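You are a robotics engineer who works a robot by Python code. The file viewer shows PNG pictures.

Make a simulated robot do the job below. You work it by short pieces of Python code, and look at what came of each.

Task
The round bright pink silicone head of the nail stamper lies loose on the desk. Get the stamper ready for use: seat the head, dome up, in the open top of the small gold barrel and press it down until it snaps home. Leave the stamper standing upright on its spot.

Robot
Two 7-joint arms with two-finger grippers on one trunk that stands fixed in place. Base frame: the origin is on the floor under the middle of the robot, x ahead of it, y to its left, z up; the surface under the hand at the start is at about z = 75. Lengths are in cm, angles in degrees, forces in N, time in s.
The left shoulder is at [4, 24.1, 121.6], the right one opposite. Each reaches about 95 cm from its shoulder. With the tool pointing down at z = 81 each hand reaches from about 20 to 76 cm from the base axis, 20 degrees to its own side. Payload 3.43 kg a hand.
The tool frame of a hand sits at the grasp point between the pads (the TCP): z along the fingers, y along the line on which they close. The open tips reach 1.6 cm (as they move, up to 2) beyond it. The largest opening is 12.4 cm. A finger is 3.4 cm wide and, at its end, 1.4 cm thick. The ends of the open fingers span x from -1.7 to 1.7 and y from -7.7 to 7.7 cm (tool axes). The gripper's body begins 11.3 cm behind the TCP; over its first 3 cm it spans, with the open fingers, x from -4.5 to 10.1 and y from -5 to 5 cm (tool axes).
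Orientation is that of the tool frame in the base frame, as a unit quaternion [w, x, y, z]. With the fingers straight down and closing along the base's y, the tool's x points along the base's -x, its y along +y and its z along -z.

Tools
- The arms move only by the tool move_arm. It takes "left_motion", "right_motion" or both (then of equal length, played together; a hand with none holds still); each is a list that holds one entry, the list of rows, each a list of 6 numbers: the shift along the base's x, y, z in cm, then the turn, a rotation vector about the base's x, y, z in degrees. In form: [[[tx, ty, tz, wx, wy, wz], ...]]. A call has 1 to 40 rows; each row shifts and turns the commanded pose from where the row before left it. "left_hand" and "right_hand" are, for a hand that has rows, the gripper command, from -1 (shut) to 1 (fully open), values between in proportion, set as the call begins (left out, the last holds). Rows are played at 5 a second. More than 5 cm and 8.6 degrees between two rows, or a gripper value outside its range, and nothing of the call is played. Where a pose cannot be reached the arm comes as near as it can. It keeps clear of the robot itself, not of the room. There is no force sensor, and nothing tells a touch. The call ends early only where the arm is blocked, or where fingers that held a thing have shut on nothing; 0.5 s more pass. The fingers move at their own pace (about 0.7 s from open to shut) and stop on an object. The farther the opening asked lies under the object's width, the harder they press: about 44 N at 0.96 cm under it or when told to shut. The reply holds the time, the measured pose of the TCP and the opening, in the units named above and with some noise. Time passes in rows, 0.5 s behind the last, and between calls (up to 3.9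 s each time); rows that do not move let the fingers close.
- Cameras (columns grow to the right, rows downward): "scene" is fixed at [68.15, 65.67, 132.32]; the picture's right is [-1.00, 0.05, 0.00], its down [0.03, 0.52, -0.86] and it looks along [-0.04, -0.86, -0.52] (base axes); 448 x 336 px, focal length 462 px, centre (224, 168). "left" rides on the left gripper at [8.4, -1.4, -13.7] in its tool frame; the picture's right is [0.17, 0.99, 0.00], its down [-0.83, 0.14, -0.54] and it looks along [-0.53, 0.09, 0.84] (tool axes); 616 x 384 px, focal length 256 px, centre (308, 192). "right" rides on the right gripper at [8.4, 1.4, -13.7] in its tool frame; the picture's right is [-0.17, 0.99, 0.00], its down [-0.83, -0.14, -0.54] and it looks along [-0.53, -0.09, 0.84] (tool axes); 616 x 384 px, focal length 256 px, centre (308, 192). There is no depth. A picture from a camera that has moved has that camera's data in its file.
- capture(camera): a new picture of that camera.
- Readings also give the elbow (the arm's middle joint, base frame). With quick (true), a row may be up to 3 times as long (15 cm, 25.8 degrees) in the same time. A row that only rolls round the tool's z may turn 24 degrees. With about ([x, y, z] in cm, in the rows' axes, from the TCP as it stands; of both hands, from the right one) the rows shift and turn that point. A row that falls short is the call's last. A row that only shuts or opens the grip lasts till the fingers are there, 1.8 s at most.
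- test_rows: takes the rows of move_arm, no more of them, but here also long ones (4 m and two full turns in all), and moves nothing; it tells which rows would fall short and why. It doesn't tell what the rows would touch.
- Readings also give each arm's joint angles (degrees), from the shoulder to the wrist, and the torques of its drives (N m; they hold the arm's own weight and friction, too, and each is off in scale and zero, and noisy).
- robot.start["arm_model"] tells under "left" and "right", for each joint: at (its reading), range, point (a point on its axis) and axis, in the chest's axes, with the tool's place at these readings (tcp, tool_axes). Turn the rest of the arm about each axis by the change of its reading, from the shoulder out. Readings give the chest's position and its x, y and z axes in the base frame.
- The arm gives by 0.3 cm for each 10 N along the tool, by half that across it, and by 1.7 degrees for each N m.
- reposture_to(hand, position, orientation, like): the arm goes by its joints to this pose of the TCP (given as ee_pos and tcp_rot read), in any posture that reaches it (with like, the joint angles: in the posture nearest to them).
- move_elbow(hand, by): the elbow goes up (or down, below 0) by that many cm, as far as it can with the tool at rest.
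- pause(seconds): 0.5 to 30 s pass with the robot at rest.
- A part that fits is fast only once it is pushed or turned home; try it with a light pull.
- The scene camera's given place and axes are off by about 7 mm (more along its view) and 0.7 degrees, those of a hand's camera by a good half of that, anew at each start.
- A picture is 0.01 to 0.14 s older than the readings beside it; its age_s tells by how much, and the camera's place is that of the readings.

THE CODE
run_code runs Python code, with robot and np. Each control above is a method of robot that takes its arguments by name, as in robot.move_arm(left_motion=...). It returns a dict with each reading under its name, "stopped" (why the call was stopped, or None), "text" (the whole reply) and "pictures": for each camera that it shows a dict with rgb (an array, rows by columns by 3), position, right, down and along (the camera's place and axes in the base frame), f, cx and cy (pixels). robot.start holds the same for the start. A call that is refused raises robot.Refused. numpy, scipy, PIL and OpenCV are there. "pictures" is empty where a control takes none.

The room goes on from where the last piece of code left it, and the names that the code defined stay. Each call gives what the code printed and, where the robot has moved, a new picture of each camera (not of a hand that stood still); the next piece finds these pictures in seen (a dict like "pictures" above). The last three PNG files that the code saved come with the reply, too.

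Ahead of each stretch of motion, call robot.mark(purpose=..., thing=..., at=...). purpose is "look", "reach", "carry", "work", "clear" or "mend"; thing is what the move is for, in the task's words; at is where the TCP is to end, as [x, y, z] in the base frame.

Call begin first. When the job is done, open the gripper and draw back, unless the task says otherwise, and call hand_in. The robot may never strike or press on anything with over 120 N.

Request:
begin()

```text
The code runs in /workdir/runs/start0.
time: 0.0
left_ee_pos: [57.25, 24.26, 100.89]
left_tcp_rot: [0.0, -0.024, 1.0, 0.0]
left_gripper_width: 12.41
left_joint angles: [81.9, 41.9, -72.1, 91.4, 130.2, -128.6, 96.7]
left_joint torques: [21.85, 0.82, 8.03, 0.48, 0.0, -0.04, 0.38]
left_elbow: [33.33, 46.34, 118.54]
right_ee_pos: [57.69, -16.54, 98.52]
right_tcp_rot: [0.0, -0.023, 1.0, 0.0]
right_gripper_width: 12.4
right_joint angles: [97.3, 33.8, -98.5, 89.2, 128.5, -103.4, 84.5]
right_joint torques: [24.5, -1.21, 9.7, -0.51, -0.01, 0.11, -0.02]
right_elbow: [35.76, -41.88, 125.23]
chest position: [0.03, -0.04, 121.54]
chest axes: [[1.0, 0.0, 0.0], [0.0, 1.0, 0.0], [0.0, 0.0, 1.0]]
at 0 s; pictures: scene, right, left
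```

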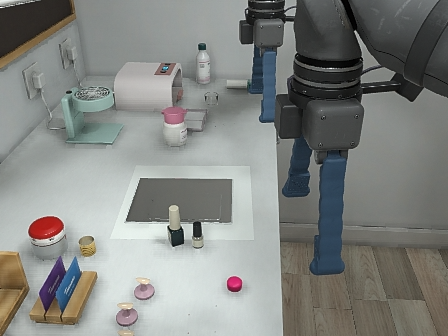

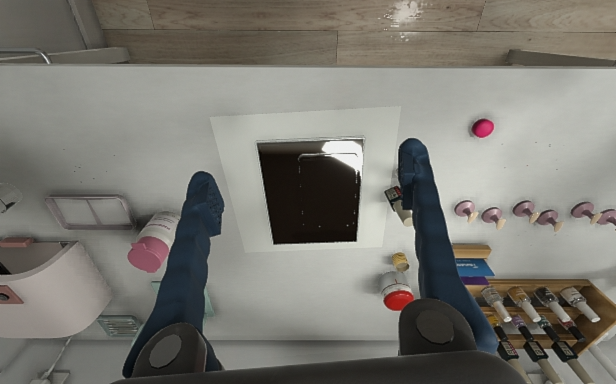

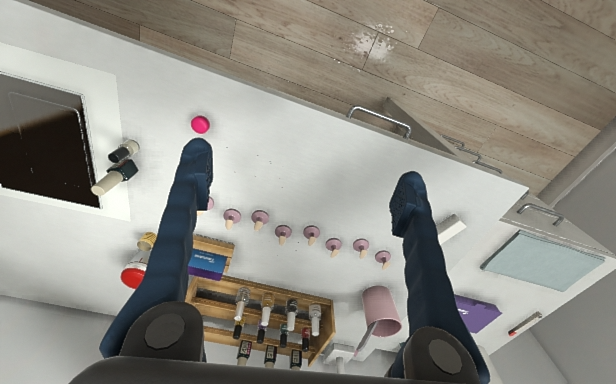

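```python
from PIL import Image
import cv2
S=robot.start
print(S.keys())
P=S['pictures']
for k,p in P.items():
    print(k,{a:b for a,b in p.items() if a!='rgb'})
def crop(p,box,s,name):
    im=Image.fromarray(np.asarray(p['rgb']).astype(np.uint8)).crop(box)
    im=im.resize((im.width*s,im.height*s),Image.BICUBIC); im.save(name)
crop(P['scene'],(10,195,130,325),8,'a.png')
crop(P['scene'],(210,260,260,310),16,'b.png')
crop(P['right'],(360,100,520,320),5,'c.png')
print(S['arm_model'])
```

```text
dict_keys(['stopped', 'text', 'time', 'left_ee_pos', 'left_tcp_rot', 'left_gripper_width', 'left_joint angles', 'left_joint torques', 'left_elbow', 'right_ee_pos', 'right_tcp_rot', 'right_gripper_width', 'right_joint angles', 'right_joint torques', 'right_elbow', 'chest position', 'chest axes', 'pictures', 'arm_model'])
scene {'position': array([ 68.15,  65.67, 132.32]), 'right': array([-0.9987,  0.0516,  0.    ]), 'down': array([ 0.0266,  0.515 , -0.8568]), 'along': array([-0.0442, -0.8556, -0.5157]), 'f': 461.6, 'cx': 224.0, 'cy': 168.0, 'age_s': 0.099}
right {'position': array([ 49.28, -15.57, 112.19]), 'right': array([ 1.196e-01,  9.928e-01, -2.000e-04]), 'down': array([ 0.8354, -0.1005,  0.5403]), 'along': array([ 0.5365, -0.0649, -0.8414]), 'f': 256.1, 'cx': 308.0, 'cy': 192.0, 'age_s': 0.103}
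left {'position': array([ 48.98,  22.44, 114.54]), 'right': array([-0.2117,  0.9773,  0.    ]), 'down': array([0.8233, 0.1782, 0.539 ]), 'along': array([ 0.5267,  0.1141, -0.8423]), 'f': 256.1, 'cx': 308.0, 'cy': 192.0, 'age_s': 0.086}
{'left': {'at': [81.91, 41.91, -72.07, 91.4, 130.23, -128.57, 96.67], 'range': [[-66.0, 170.0], [-23.0, 147.0], [-147.0, 147.0], [2.0, 144.0], [-164.0, 164.0], [-164.0, 164.0], [-172.0, 172.0]], 'point': [[4.0, 16.83, 0.0], [4.0, 24.12, 0.0], [12.1, 31.46, -1.15], [33.09, 46.38, -3.16], [42.41, 40.7, -1.15], [57.21, 24.32, 3.78], [57.21, 24.32, -1.72]], 'axis': [[0.0, -1.0, 0.0], [0.1407, 0.0, 0.9901], [-0.7368, -0.668, 0.1047], [0.0698, -0.2291, -0.9709], [-0.6543, 0.7242, -0.2179], [-0.8641, 0.0603, 0.4997], [-0.0005, 0.0003, 1.0]], 'slides': [False, False, False, False, False, False, False], 'tcp': [57.22, 24.31, -20.72], 'tool_axes': [[-0.9989, -0.0468, -0.0005], [-0.0468, 0.9989, -0.0003], [0.0005, -0.0003, -1.0]]}, 'right': {'at': [97.31, 33.83, -98.53, 89.24, 128.48, -103.44, 84.49], 'range': [[-66.0, 170.0], [-23.0, 147.0], [-147.0, 147.0], [2.0, 144.0], [-164.0, 164.0], [-164.0, 164.0], [-172.0, 172.0]], 'point': [[4.0, -16.84, 0.0], [4.0, -24.13, 0.0], [13.05, -30.24, 1.16], [35.95, -41.95, 3.63], [44.63, -35.05, 3.16], [57.65, -16.63, 1.44], [57.65, -16.63, -4.06]], 'axis': [[0.0, -1.0, 0.0], [0.1272, 0.0, -0.9919], [0.824, -0.5567, 0.1056], [-0.0439, 0.1232, 0.9914], [0.5757, 0.8141, -0.0757], [0.8651, -0.0438, -0.4997], [0.0005, 0.0, -1.0]], 'slides': [False, False, False, False, False, False, False], 'tcp': [57.66, -16.63, -23.06], 'tool_axes': [[-0.999, -0.0455, -0.0005], [-0.0455, 0.999, 0.0], [0.0005, 0.0, -1.0]]}}
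at 0 s; pictures: a.png, b.png, c.png
```

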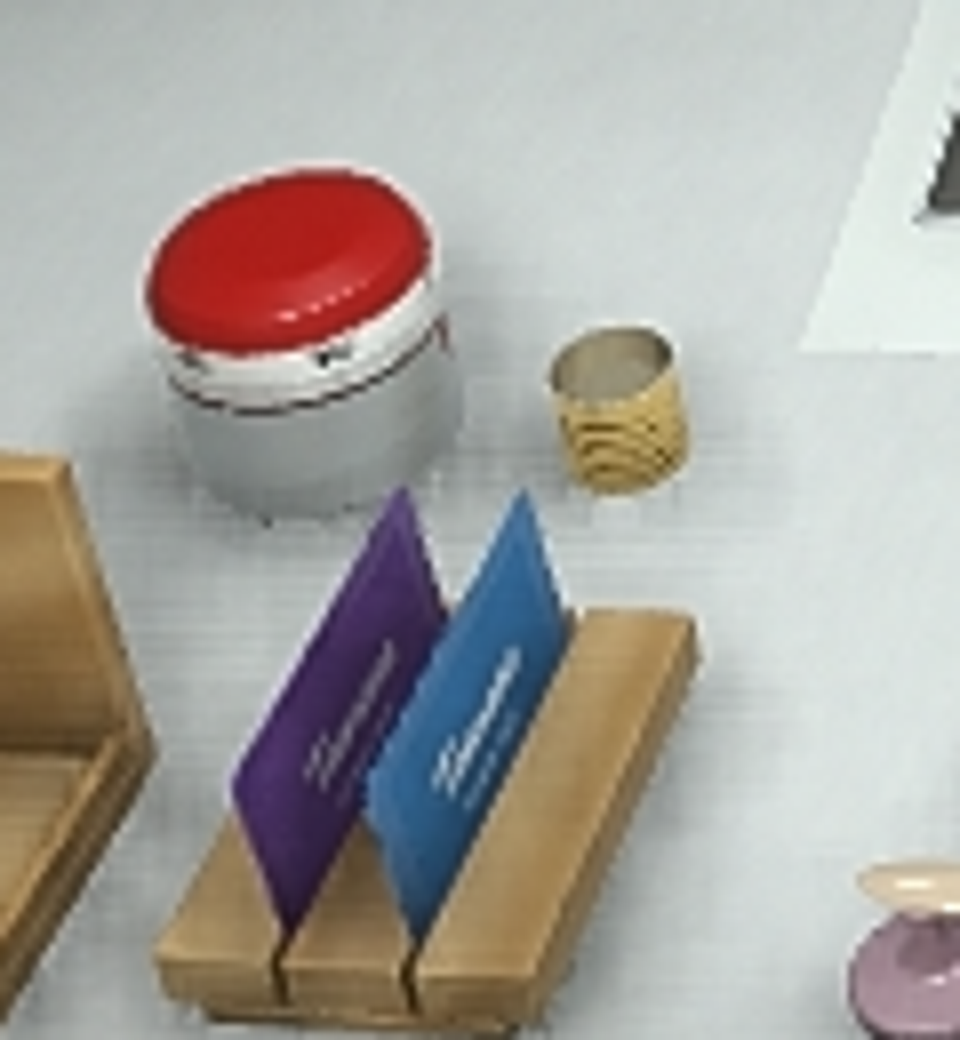

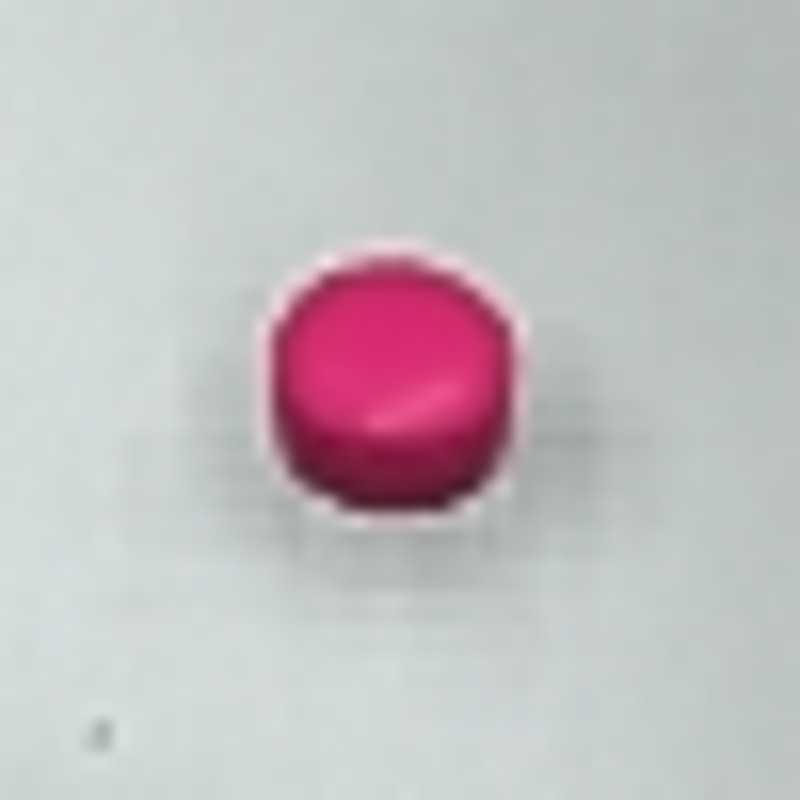

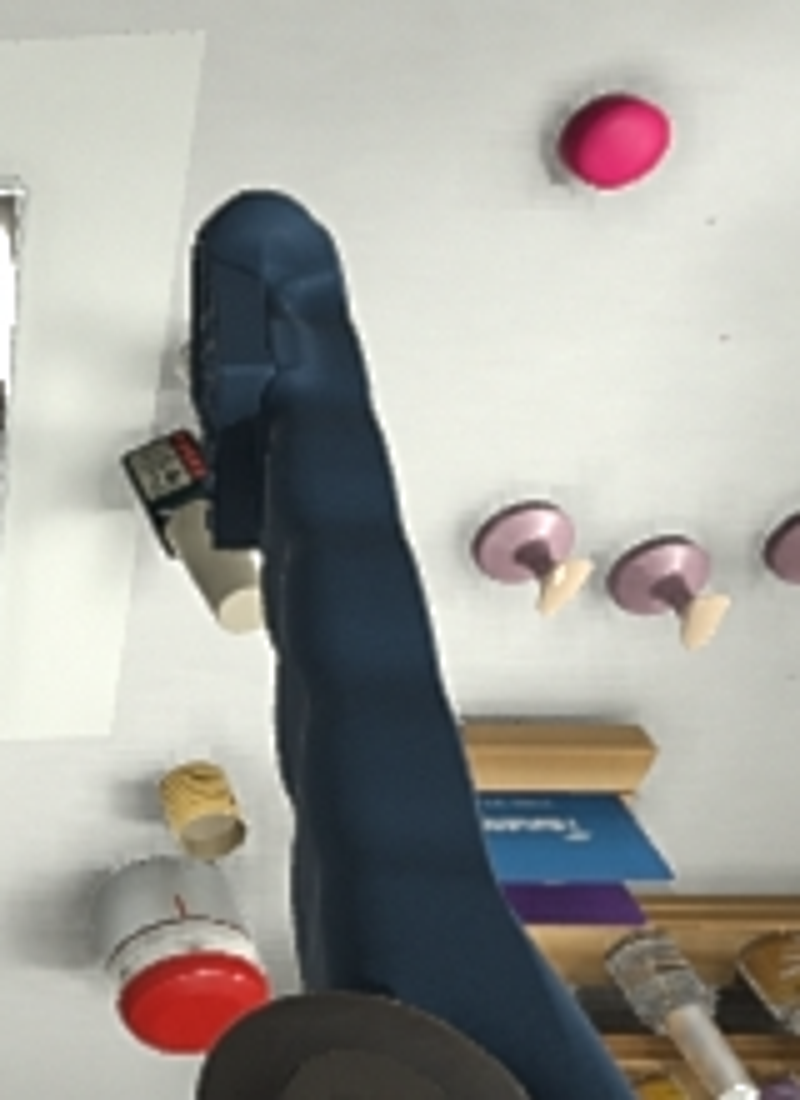

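```python
def ray(p,u,v):
    d=np.array(p['along'])+np.array(p['right'])*(u-p['cx'])/p['f']+np.array(p['down'])*(v-p['cy'])/p['f']
    return np.array(p['position']),d/np.linalg.norm(d)
def tri(obs):
    A=np.zeros((3,3));b=np.zeros(3);R=[]
    for p,u,v in obs:
        o,d=ray(p,u,v);M=np.eye(3)-np.outer(d,d);A+=M;b+=M@o;R.append((o,M))
    x=np.linalg.solve(A,b)
    return x,[round(np.linalg.norm(M@(x-o)),2) for o,M in R]
def onz(p,u,v,z):
    o,d=ray(p,u,v);return o+d*(z-o[2])/d[2]
def proj(p,x):
    d=np.array(x)-p['position'];z=d@p['along']
    return np.stack([p['cx']+p['f']*(d@p['right'])/z,p['cy']+p['f']*(d@p['down'])/z],-1)
def pink(p):
    r=np.asarray(p['rgb']).astype(float)
    m=(r[...,0]>70)&(r[...,0]>2.0*r[...,1])&(r[...,2]>1.25*r[...,1])
    n,l,st,c=cv2.connectedComponentsWithStats(m.astype(np.uint8))
    return [(st[i].tolist(),(c[i]+.5).round(1).tolist()) for i in range(1,n) if st[i][4]>30]
for k in P: print(k,pink(P[k]))
print(tri([(P['scene'],234.5,284),(P['right'],483,128.3),(P['left'],200.5,124.5)]))
print('barrel top',tri([(P['scene'],10+612/8,195+365/8),(P['right'],360+213/5,100+836/5)]))
print('jar top',tri([(P['scene'],10+290/8,195+255/8),(P['right'],360+195/5,100+1008/5)]))
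crop(P['left'],(100,200,260,310),6,'a.png')
crop(P['left'],(180,104,220,144),20,'b.png')
crop(P['right'],(380,240,420,280),20,'c.png')
```

```text
scene [([227, 277, 15, 15, 184], [234.5, 284.2])]
right [([473, 120, 21, 17, 276], [483.3, 128.4])]
left [([191, 116, 18, 17, 238], [200.2, 124.7])]
(array([64.3260022 ,  8.79946825, 75.37773516]), [np.float64(0.93), np.float64(0.52), np.float64(0.48)])
barrel top (array([90.43247677, -1.66909931, 77.4366497 ]), [np.float64(0.6), np.float64(0.6)])
jar top (array([97.4282329 , -2.694924  , 80.15172231]), [np.float64(0.59), np.float64(0.59)])
at 0 s; pictures: a.png, b.png, c.png
```

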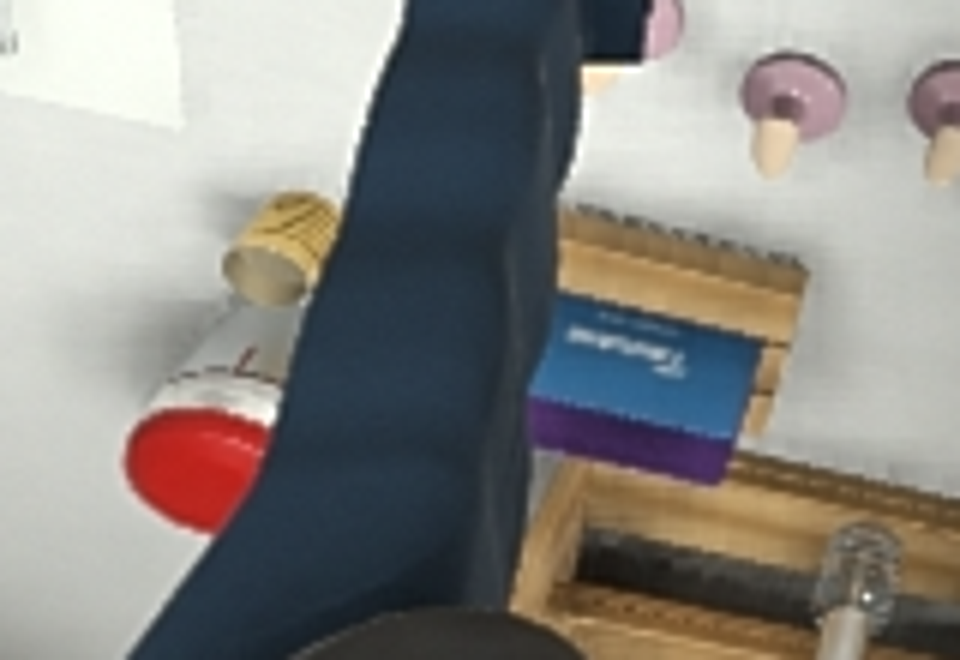

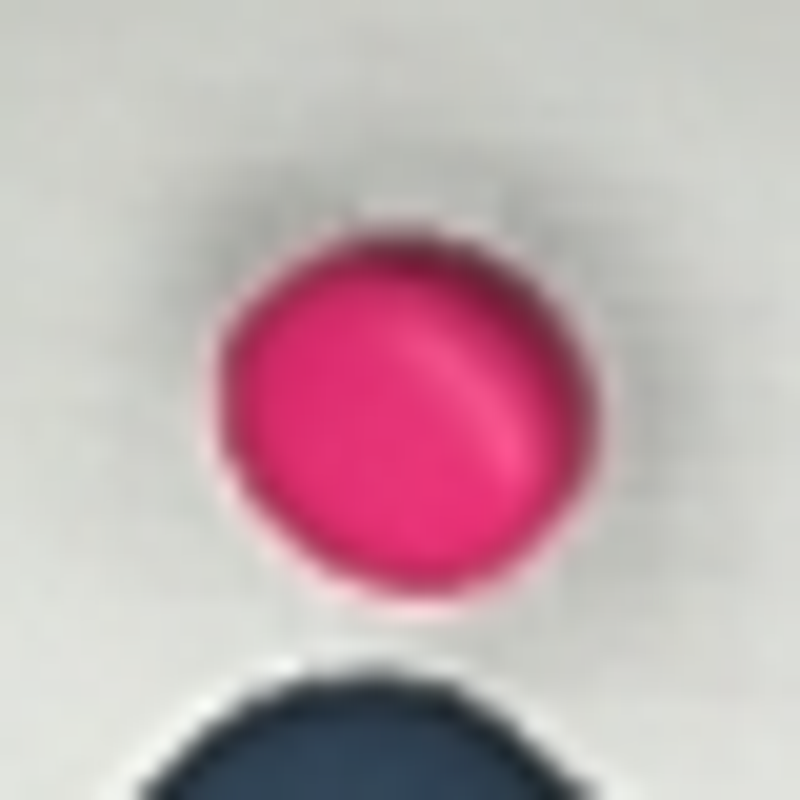

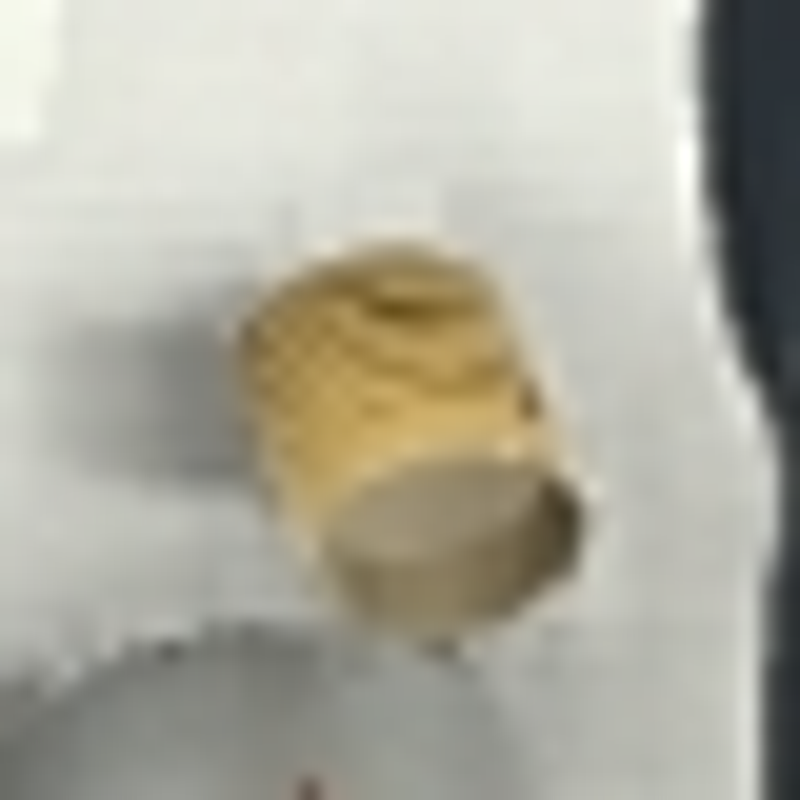

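```python
crop(P['scene'],(0,30,300,336),4,'a.png')
crop(P['left'],(0,0,616,384),2,'b.png')
crop(P['right'],(0,0,616,384),2,'c.png')
print('barrel top',tri([(P['scene'],10+612/8,195+365/8),(P['right'],380+452/20,240+545/20),(P['left'],100+266/6,200+276/6)]))
print('barrel top',tri([(P['right'],380+452/20,240+545/20),(P['left'],100+266/6,200+276/6)]))
print(tri([(P['right'],483.3,128.4),(P['left'],200.2,124.7)]))
```

```text
barrel top (array([90.60647822, -1.49683234, 77.63648757]), [np.float64(0.81), np.float64(0.49), np.float64(0.49)])
barrel top (array([91.52905442, -1.66009515, 77.35522909]), [np.float64(0.06), np.float64(0.06)])
(array([64.90427318,  8.68858496, 75.20046463]), [np.float64(0.04), np.float64(0.04)])
at 0 s; pictures: a.png, b.png, c.png
```

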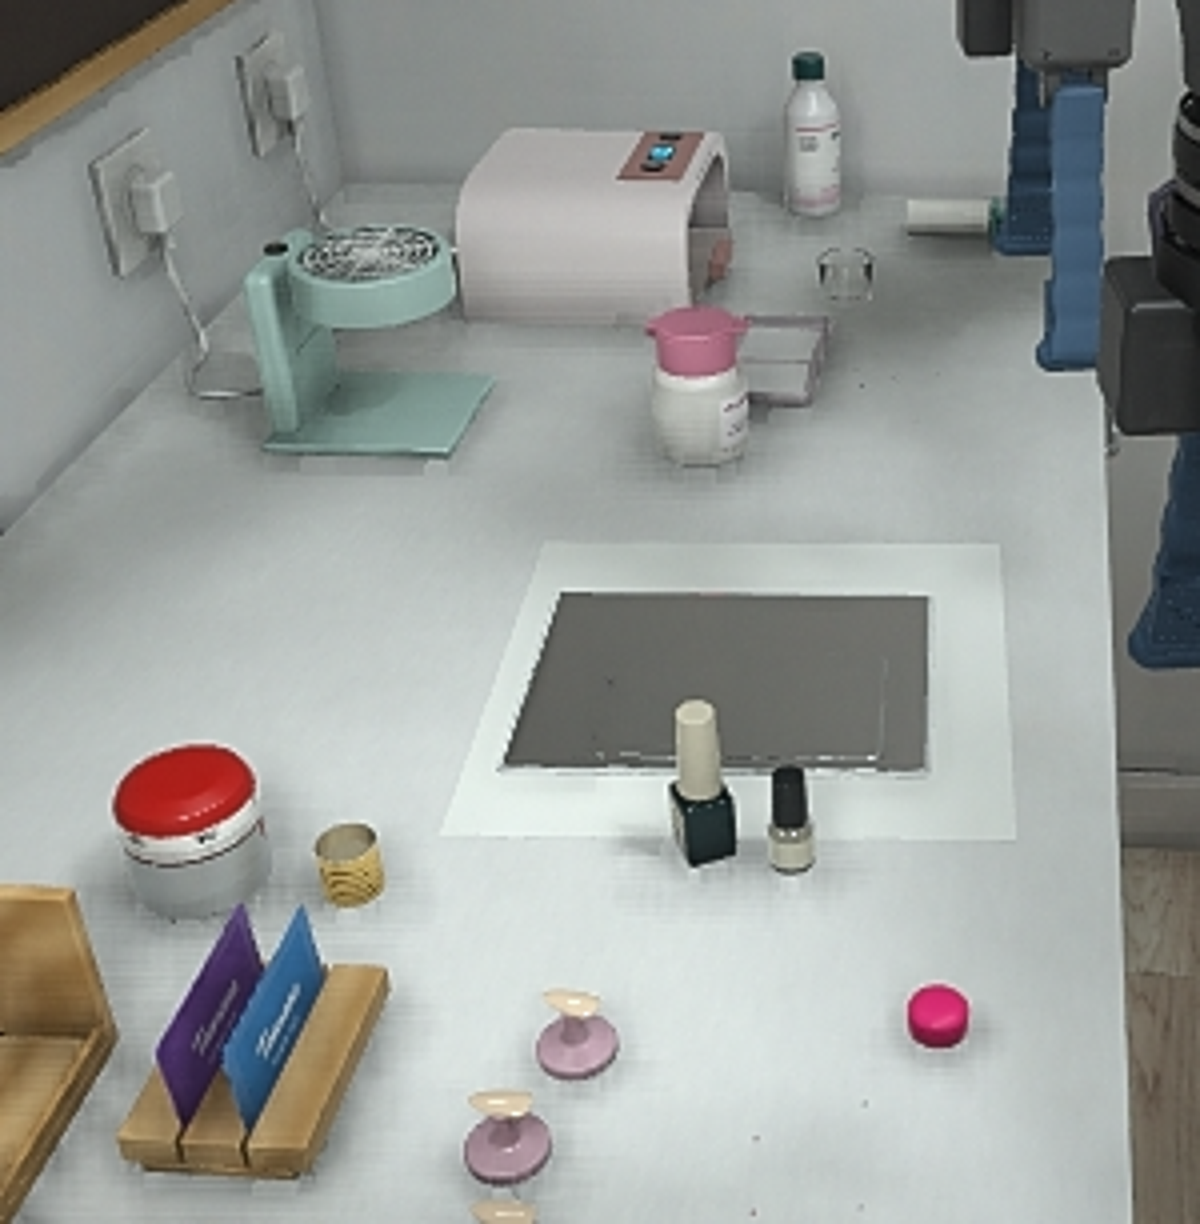

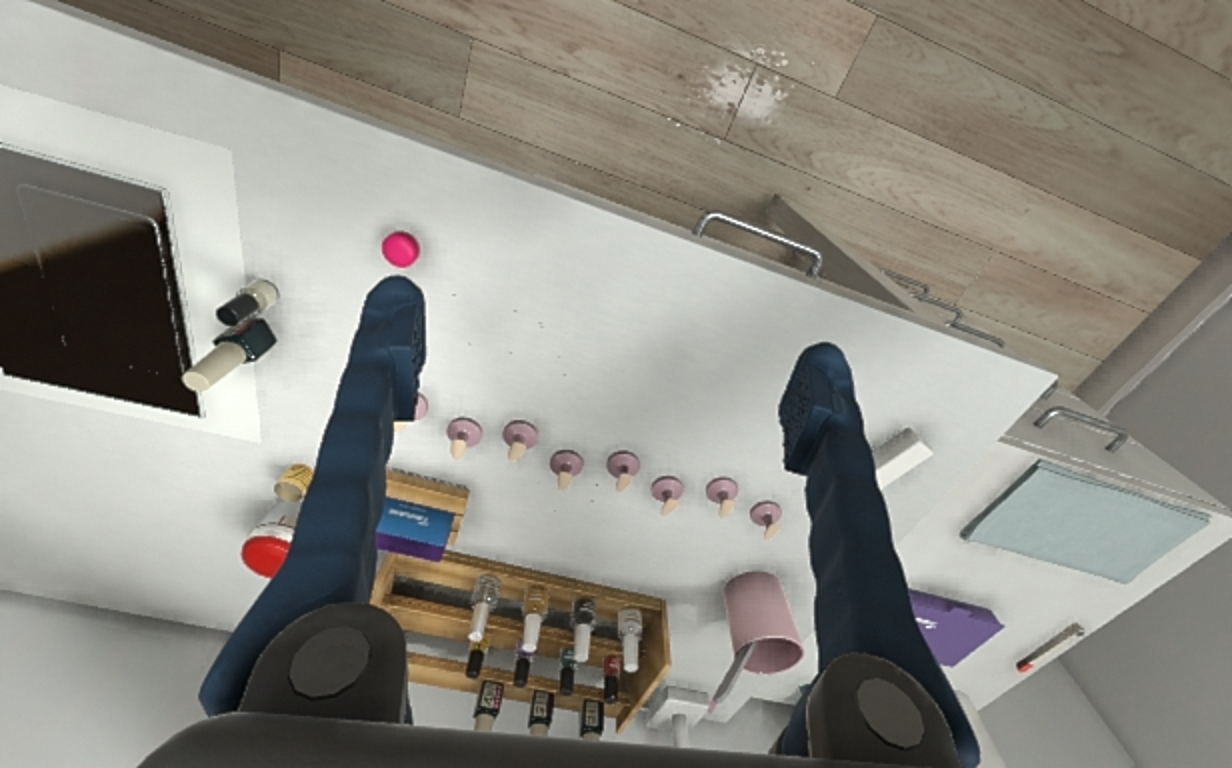

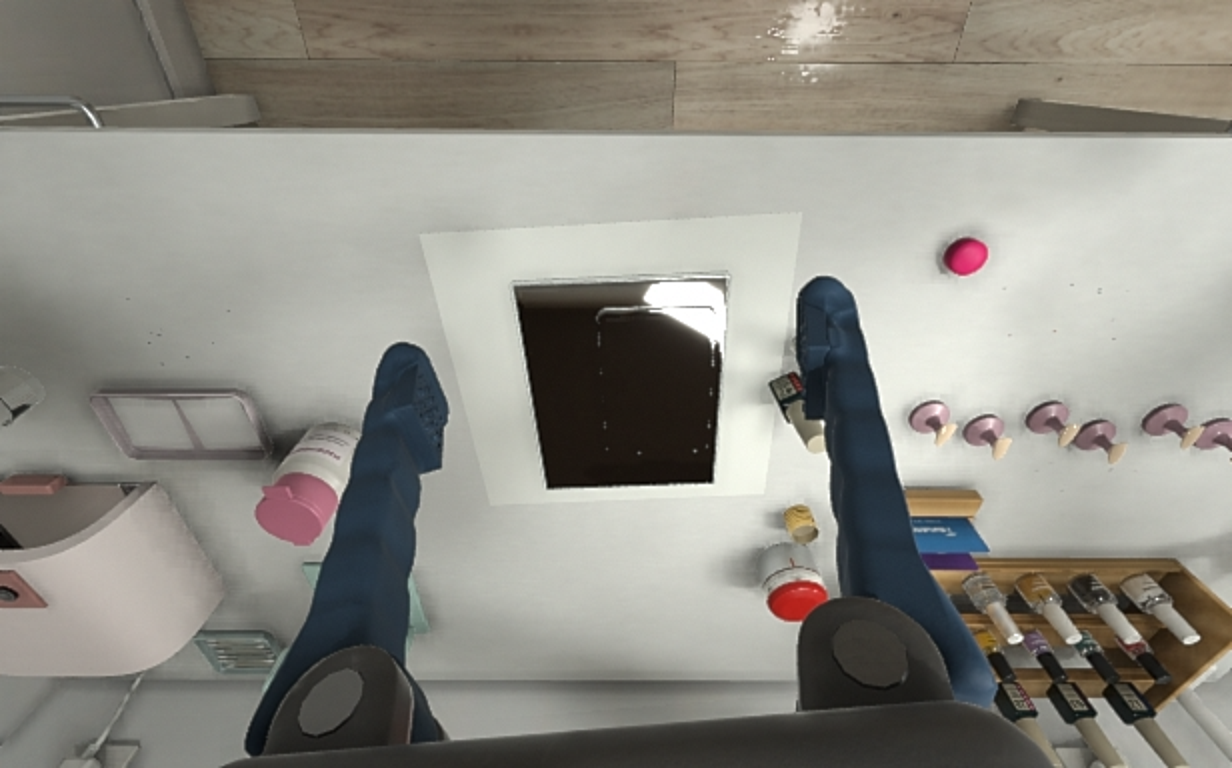

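```python
from scipy.spatial.transform import Rotation as Rot
def q2R(q): return Rot.from_quat([q[1],q[2],q[3],q[0]])
def R2q(R):
    q=R.as_quat(); return [q[3],q[0],q[1],q[2]]
def toolR(yaw,tilt,roll=0):
    # tilt from straight down toward heading yaw
    R0=Rot.from_matrix(np.array([[-1,0,0],[0,1,0],[0,0,-1]]).T)
    return Rot.from_euler('z',yaw,degrees=True)*Rot.from_euler('y',-tilt,degrees=True)*R0*Rot.from_euler('z',roll,degrees=True)
def test(hand,poses,st=None):
    st=st or S
    p=np.array(st[hand+'_ee_pos']);R=q2R(st[hand+'_tcp_rot']);rows=[]
    for p2,R2 in poses:
        rows.append(list(np.array(p2)-p)+list((R2*R.inv()).as_rotvec(degrees=True)));p=np.array(p2);R=R2
    r=robot.test_rows(**{hand+'_motion':[[[float(x) for x in row] for row in rows]]})
    return r['text']
for tilt in (45,63):
    print(tilt,test('right',[([70,-7,90],toolR(14.5,tilt)),([90.5,-1.6,80],toolR(14.5,tilt))]))
    print(tilt,test('left',[([70,5,90],toolR(-16.5,tilt)),([90.5,-1.6,80],toolR(-16.5,tilt))]))
```

```text
45 right hand would fall short: row 2 (row 2: the arm is stretched; short by 5.9 cm and 0.0 degrees; no clear posture reaches the last pose from here)
45 left hand would fall short: row 2 (row 2: the arm is stretched; short by 6.7 cm and 0.0 degrees; no clear posture reaches the last pose from here)
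63 right hand would fall short: row 2 (row 2: the arm is stretched; short by 4.0 cm and 0.0 degrees; no clear posture reaches the last pose from here)
63 left hand would fall short: row 2 (row 2: the arm is stretched; short by 4.7 cm and 0.0 degrees; no clear posture reaches the last pose from here)
at 0 s; pictures: scene
```

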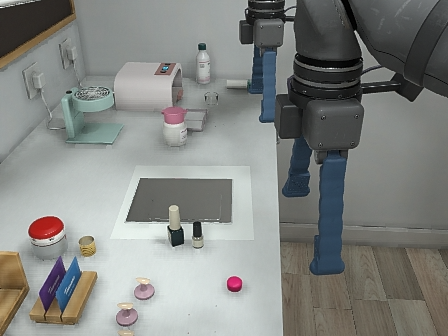

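```python
def cap(cam,n=6):
    ps=[robot.capture(camera=cam) for _ in range(n)]
    p=dict(ps[-1]['pictures'][cam])
    p['rgb']=np.mean([np.asarray(q['pictures'][cam]['rgb']).astype(float) for q in ps],0)
    for k in ('position','right','down','along'):
        p[k]=np.mean([q['pictures'][cam][k] for q in ps],0)
    p['st']=ps[-1]
    return p
r=robot.capture(camera='scene');print(r['text'],r.keys())
A={c:cap(c) for c in ('scene','left','right')}
crop(A['scene'],(155,198,215,254),16,'a.png')
crop(A['left'],(85,130,150,200),14,'b.png')
crop(A['scene'],(70,228,106,264),24,'c.png')
```

```text
taken dict_keys(['stopped', 'text', 'taken', 'pictures'])
at 0 s; pictures: a.png, b.png, c.png
```

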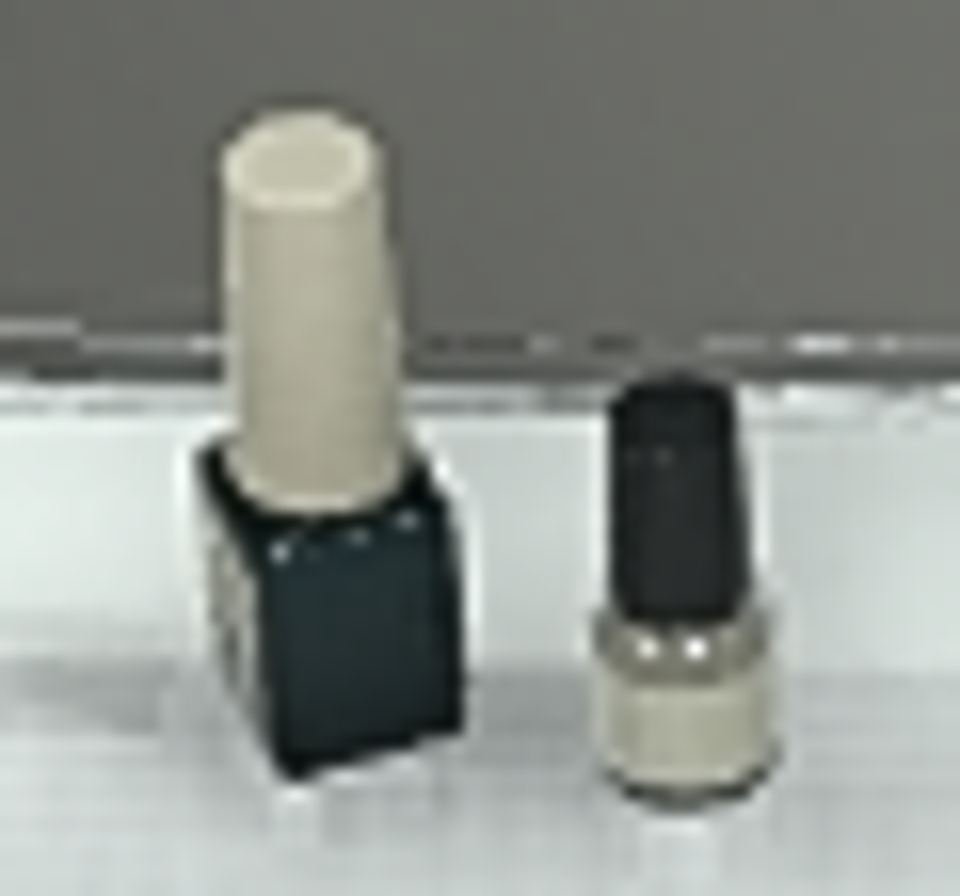

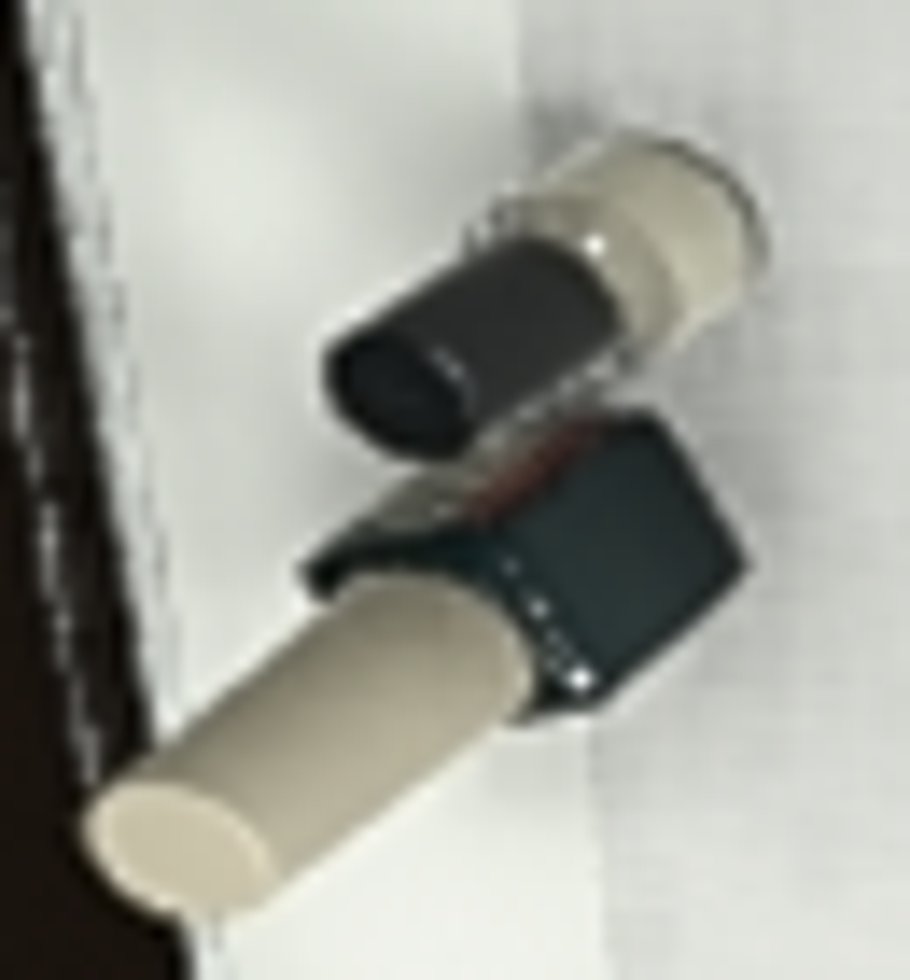

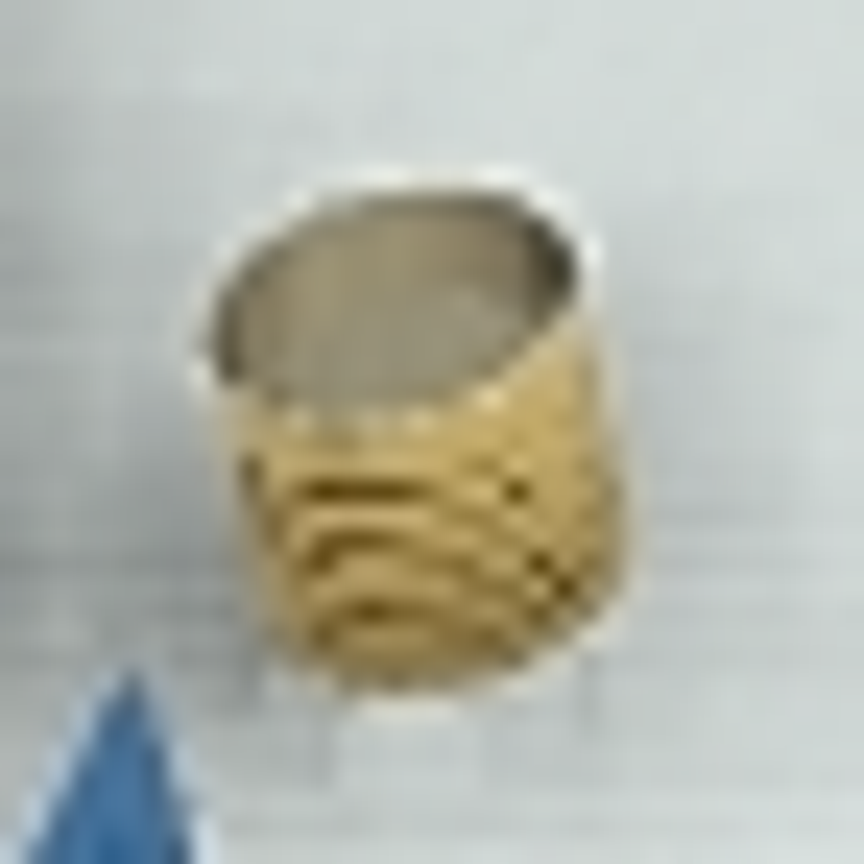

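```python
from PIL import ImageDraw
def montage(items,name,h=8,s=14,cols=5,stretch=True):
    W=2*h*s;rows=(len(items)+cols-1)//cols
    M=Image.new('RGB',(cols*(W+4),rows*(W+4)))
    for i,(lab,p,u,v) in enumerate(items):
        u0,v0=int(round(u))-h,int(round(v))-h
        a=np.asarray(Image.fromarray(np.asarray(p['rgb']).astype(np.uint8)).crop((u0,v0,u0+2*h,v0+2*h))).astype(float)
        if stretch: a=(a-a.min())/(a.max()-a.min()+1e-6)*255
        im=Image.fromarray(a.astype(np.uint8)).resize((W,W),Image.BICUBIC);d=ImageDraw.Draw(im)
        x,y=(u-u0)*s,(v-v0)*s
        d.line([x-7,y,x+7,y],fill=(0,255,0));d.line([x,y-7,x,y+7],fill=(0,255,0));d.text((2,2),f'{lab} {u:.1f},{v:.1f}',fill=(255,0,0))
        M.paste(im,((i%cols)*(W+4),(i//cols)*(W+4)))
    M.save(name)
F={
'papFL':{'scene':(110.2,238.6),'right':(382,247.3),'left':(130.2,221.5)},
'papNL':{'scene':(253.8,239.8),'right':(400.8,106.3),'left':(115.8,75.5)},
'papNR':{'scene':(249.8,166.3),'right':(209.8,117.2)},
'papFR':{'scene':(135.6,165.6),'right':(244.8,253)},
'plFL':{'scene':(125.5,221.6),'right':(356.8,241.5),'left':(99.8,207.6)},
'plNL':{'scene':(231.8,222.4),'left':(80.5,95.8)},
'plNR':{'scene':(232,179.2),'right':(257.6,143)},
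'plFR':{'scene':(140.2,178.2),'right':(274,244.2)},
'bar':{'scene':(70+396/24,228+302/24),'right':(380+452/20,240+545/20),'left':(100+266/6,200+276/6)},
'cap':{'scene':(155+301/16,198+160/16),'right':(408.5,222),'left':(85+180/14,130+852/14)},
'head':{'scene':(234.55,284.1),'right':(483.1,128.4),'left':(200.3,124.7)},
'mini':{'scene':(155+670/16,198+415/16),'left':(85+398/14,130+397/14)},
'bc1':{'scene':(155+285/16,198+780/16),'left':(85+748/14,130+567/14)},
'bc2':{'scene':(155+464/16,198+728/16),'left':(85+648/14,130+410/14)},
}
it=[(k+c[0],A[c],*uv) for k,d in F.items() for c,uv in d.items()]
montage(it[:20],'a.png');montage(it[20:],'b.png')
```

```text
at 0 s; pictures: a.png, b.png
```

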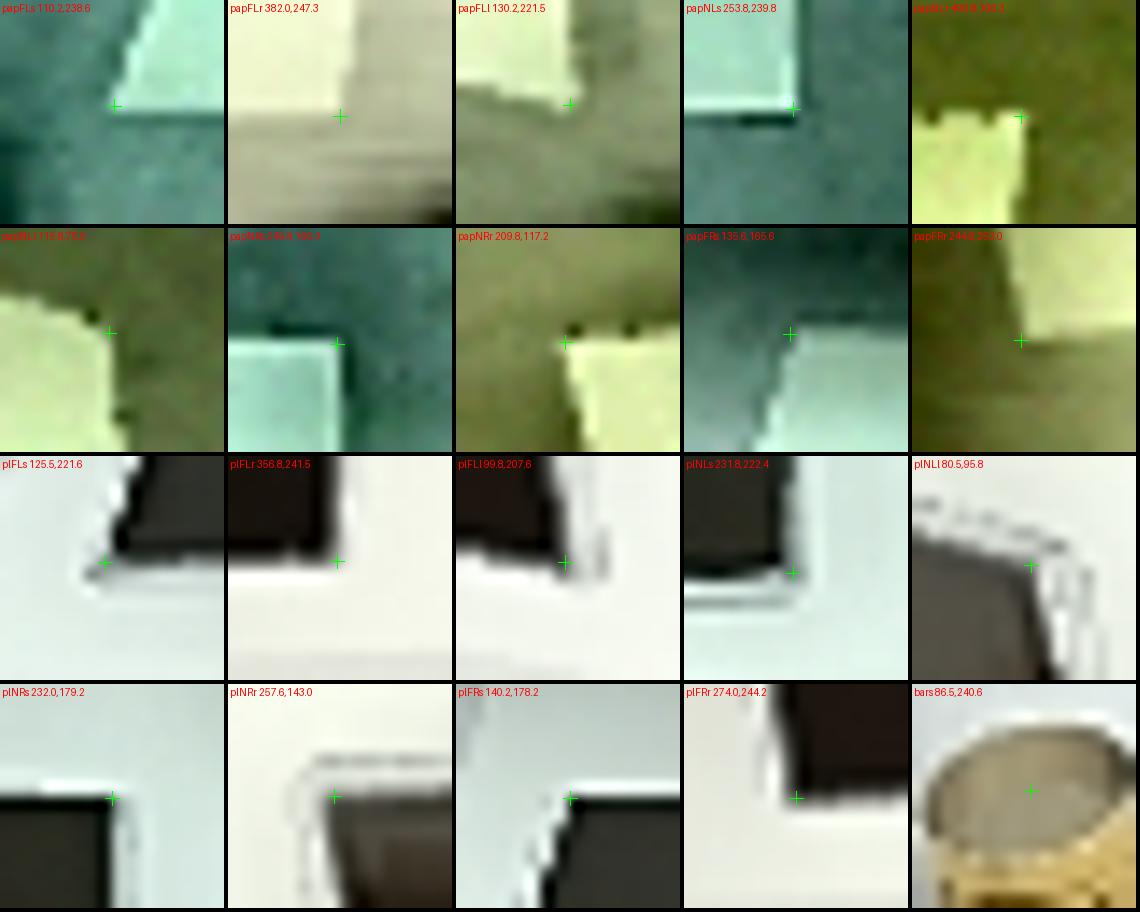

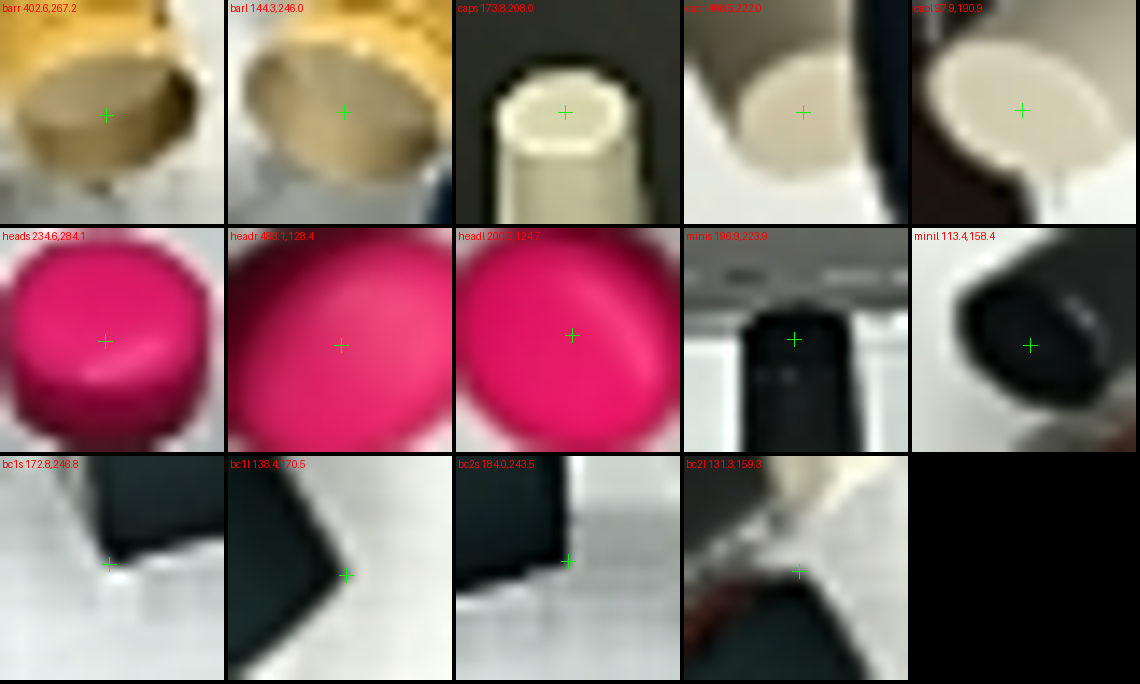

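```python
from scipy.optimize import least_squares
F['papFL']['scene']=(109.8,239.0);F['papFR']['scene']=(135.9,165.1);F['plFL']['scene']=(125.9,221.6);F['plNL']['scene']=(231.4,222.8);F['plNR']['right']=(257.0,142.9);F['plFR']['right']=(273.4,244.6);F['plFL']['left']=(100.1,208.3);F['cap']['right']=(409.1,222.1)
IM={'s0':('scene',A['scene']),'l0':('left',A['left']),'r0':('right',A['right'])}
OB={k:{c[0]+'0':uv for c,uv in d.items()} for k,d in F.items()}
PL={'papFL':0.03,'papNL':0.03,'papNR':0.03,'papFR':0.03,'bc1':0,'bc2':0}
CAMS=['scene','left','right']
def corr(p,e):
    B=np.array([p['right'],p['down'],p['along']]).T
    U,_,Vt=np.linalg.svd(B);B=U@Vt
    B2=B@Rot.from_rotvec(e[3:],degrees=True).as_matrix()
    q=dict(p);q['position']=np.array(p['position'])+B@e[:3];q['right'],q['down'],q['along']=B2.T
    return q
def ba(verbose=True,extra=None):
    global E,X,ZD
    names=[k for k in OB if len(OB[k])>1 or k in PL]
    x0=[np.zeros(18),[74.8]]
    for k in names:
        o=[(IM[i][1],*uv[:2]) for i,uv in OB[k].items()]
        x0.append(tri(o)[0] if len(o)>1 and k not in PL else onz(*o[0],74.8))
    x0=np.concatenate(x0)
    def res(x,lab=None):
        e={c:x[6*i:6*i+6] for i,c in enumerate(CAMS)};r=[]
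        C={i:corr(p,e[c]) for i,(c,p) in IM.items()}
        for j,k in enumerate(names):
            pt=x[19+3*j:22+3*j]
            for i,uv in OB[k].items():
                d=(proj(C[i],pt)-uv[:2]);r+=list(d/(uv[2] if len(uv)>2 else 0.4))
                if lab is not None: lab.append((k,i,d.round(1)))
            if k in PL: r.append((pt[2]-x[18]-PL[k])/0.03)
        for c in CAMS:
            s=1 if c=='scene' else .55
            r+=list(e[c]/(np.array([.45,.45,.7,.45,.45,.45])*s))
        r.append((x[18]-75)/.5)
        if extra: r+=list(extra(e,C,{k:x[19+3*j:22+3*j] for j,k in enumerate(names)},x[18]))
        return np.array(r)
    s=least_squares(res,x0,loss='soft_l1',f_scale=2)
    x=s.x;E={c:x[6*i:6*i+6] for i,c in enumerate(CAMS)};ZD=x[18];X={k:x[19+3*j:22+3*j] for j,k in enumerate(names)}
    sd=np.sqrt(np.diag(np.linalg.inv(s.jac.T@s.jac)))
    if verbose:
        print('cost',round(s.cost,1),'desk',ZD.round(2),sd[18].round(2))
        for i,c in enumerate(CAMS):print(c,E[c].round(2),sd[6*i:6*i+6].round(2))
        for j,k in enumerate(names):print(k,X[k].round(2),sd[19+3*j:22+3*j].round(2))
        lab=[];res(x,lab);print([l for l in lab if np.abs(l[2]).max()>0.8])
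ba()
Cs,Cl,Cr=[corr(A[c],E[c]) for c in CAMS]
for n,(u,v,h) in {'rack near corner top':(10+693/8,195+615/8,1.5),'rack far corner top':(10+533/8,195+978/8,1.5),'rack3':(10+157/8,195+960/8,1.5),'stand1':(144.5,291.5,.4),'stand2':(127,316.5,.4),'barrel base':(70+440/24,228+572/24,0)}.items(): print(n,onz(Cs,u,v,ZD+h).round(1))
print('jar top',tri([(Cs,10+290/8,195+260/8),(Cr,360+195/5,100+1004/5)]))
print('blue top',tri([(Cs,10+365/8,195+780/8),(Cr,360+673/5,100+878/5),(Cl,100+730/6,200+440/6)]))
crop(A['left'],(330,190,570,384),5,'a.png')
crop(A['scene'],(150,60,270,150),10,'b.png')
```

```text
cost 5.1 desk 74.66 0.33
scene [-0.49 -0.09  0.18  0.1  -0.52  0.18] [0.35 0.31 0.5  0.17 0.21 0.18]
left [-0.05 -0.06 -0.2   0.2   0.15 -0.1 ] [0.21 0.2  0.26 0.19 0.2  0.19]
right [ 0.11 -0.03 -0.15  0.11 -0.06  0.09] [0.24 0.2  0.26 0.19 0.21 0.17]
papFL [88.   -5.2  74.69] [0.36 0.26 0.33]
papNL [60.19 -3.35 74.68] [0.24 0.23 0.33]
papNR [ 58.36 -31.12  74.68] [0.26 0.36 0.33]
papFR [ 86.26 -33.12  74.69] [0.39 0.4  0.33]
plFL [ 85.57 -10.21  74.95] [0.35 0.27 0.34]
plNL [64.21 -8.83 74.81] [0.26 0.31 0.38]
plNR [ 63.06 -25.11  74.86] [0.27 0.33 0.36]
plFR [ 84.48 -26.75  74.88] [0.37 0.36 0.36]
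bar [91.32 -1.61 77.38] [0.37 0.25 0.32]
cap [75.05 -3.52 82.71] [0.28 0.23 0.29]
head [64.69  8.71 75.33] [0.25 0.21 0.33]
mini [70.94 -2.48 79.67] [0.27 0.25 0.33]
bc1 [75.66 -2.2  74.66] [0.29 0.24 0.33]
bc2 [73.61 -3.08 74.66] [0.29 0.24 0.33]
[]
rack near corner top [88.3  5.4 76.2]
rack far corner top [89.5 15.2 76.2]
rack3 [96.9 14.4 76.2]
stand1 [79.8  9.3 75.1]
stand2 [82.  14.5 75.1]
barrel base [91.4 -1.6 74.7]
jar top (array([98.38456758, -2.61002036, 79.94459375]), [np.float64(0.0), np.float64(0.0)])
blue top (array([92.07084635, 14.39080742, 80.57376049]), [np.float64(0.1), np.float64(0.15), np.float64(0.12)])
at 0 s; pictures: a.png, b.png
```

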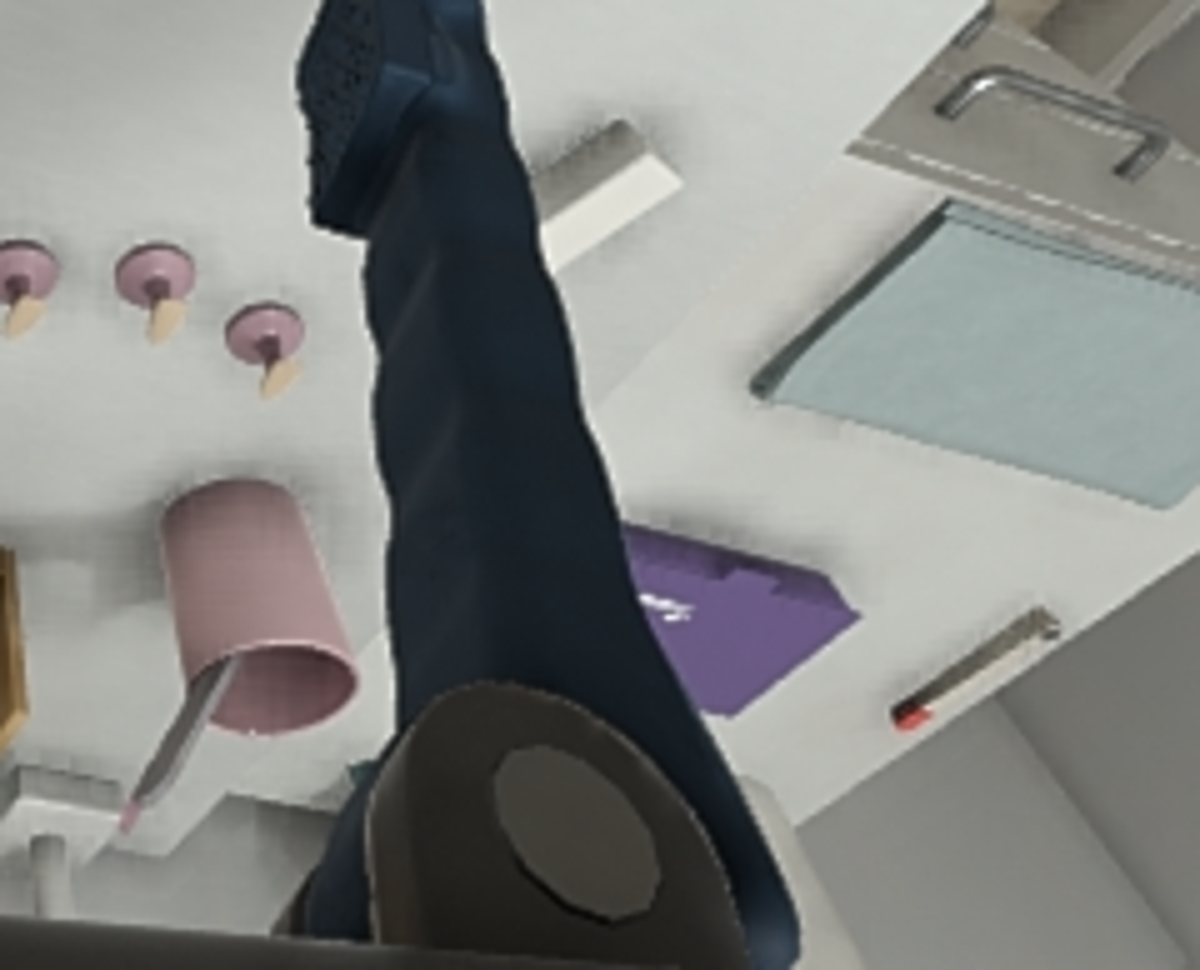

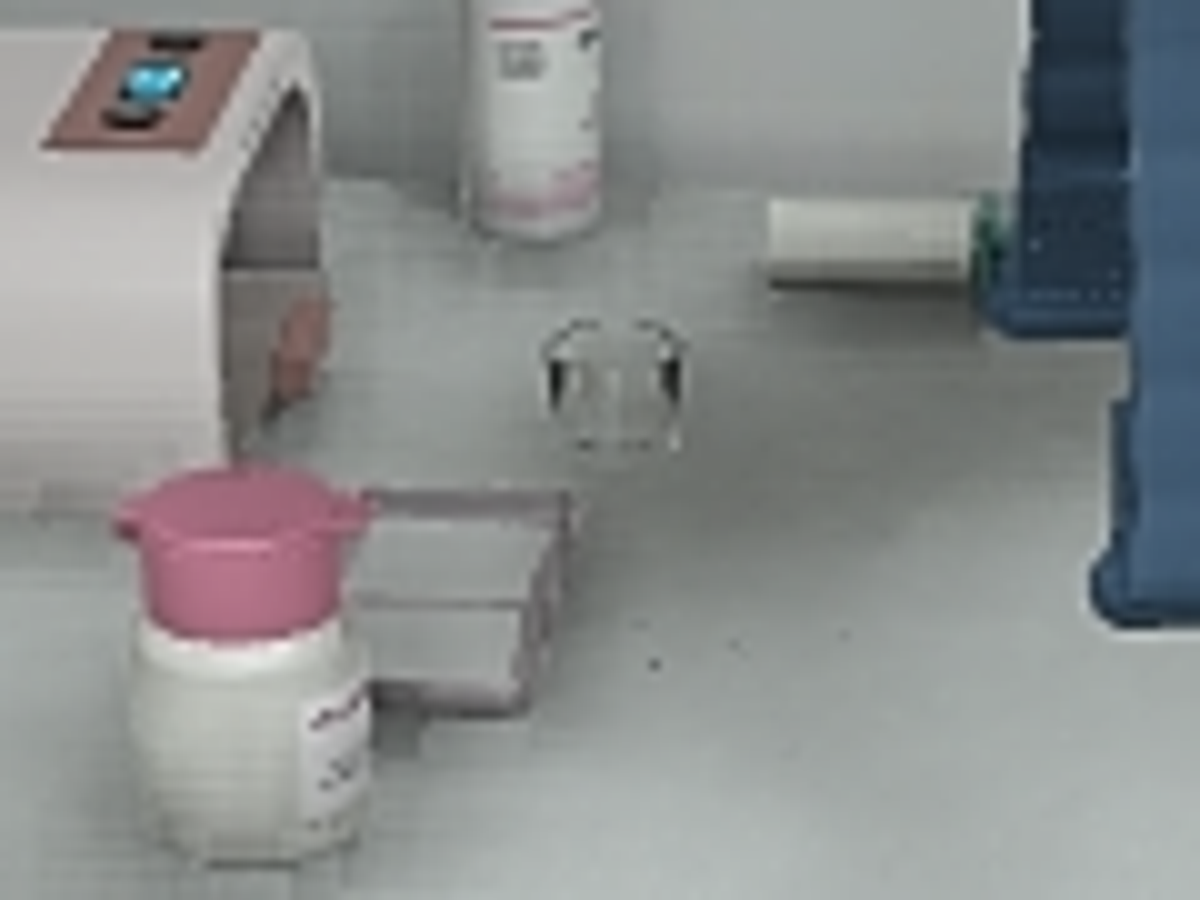

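```python
crop(A['scene'],(270,130,370,285),7,'a.png')
crop(A['left'],(375,160,445,250),12,'b.png')
crop(A['right'],(170,160,240,250),12,'c.png')
print(onz(Cl,330+622/5,190+120/5,ZD),onz(Cl,330+535/5,190+175/5,ZD),onz(Cl,330+682/5,190+182/5,ZD+2.5),onz(Cl,330+650/5,190+152/5,ZD+2.5))
```

```text
[72.50590548 56.98208886 74.65596981] [75.7900711  54.97853945 74.65596981] [73.22920222 58.56465348 77.15596981] [72.16915942 56.61266496 77.15596981]
at 0 s; pictures: a.png, b.png, c.png
```

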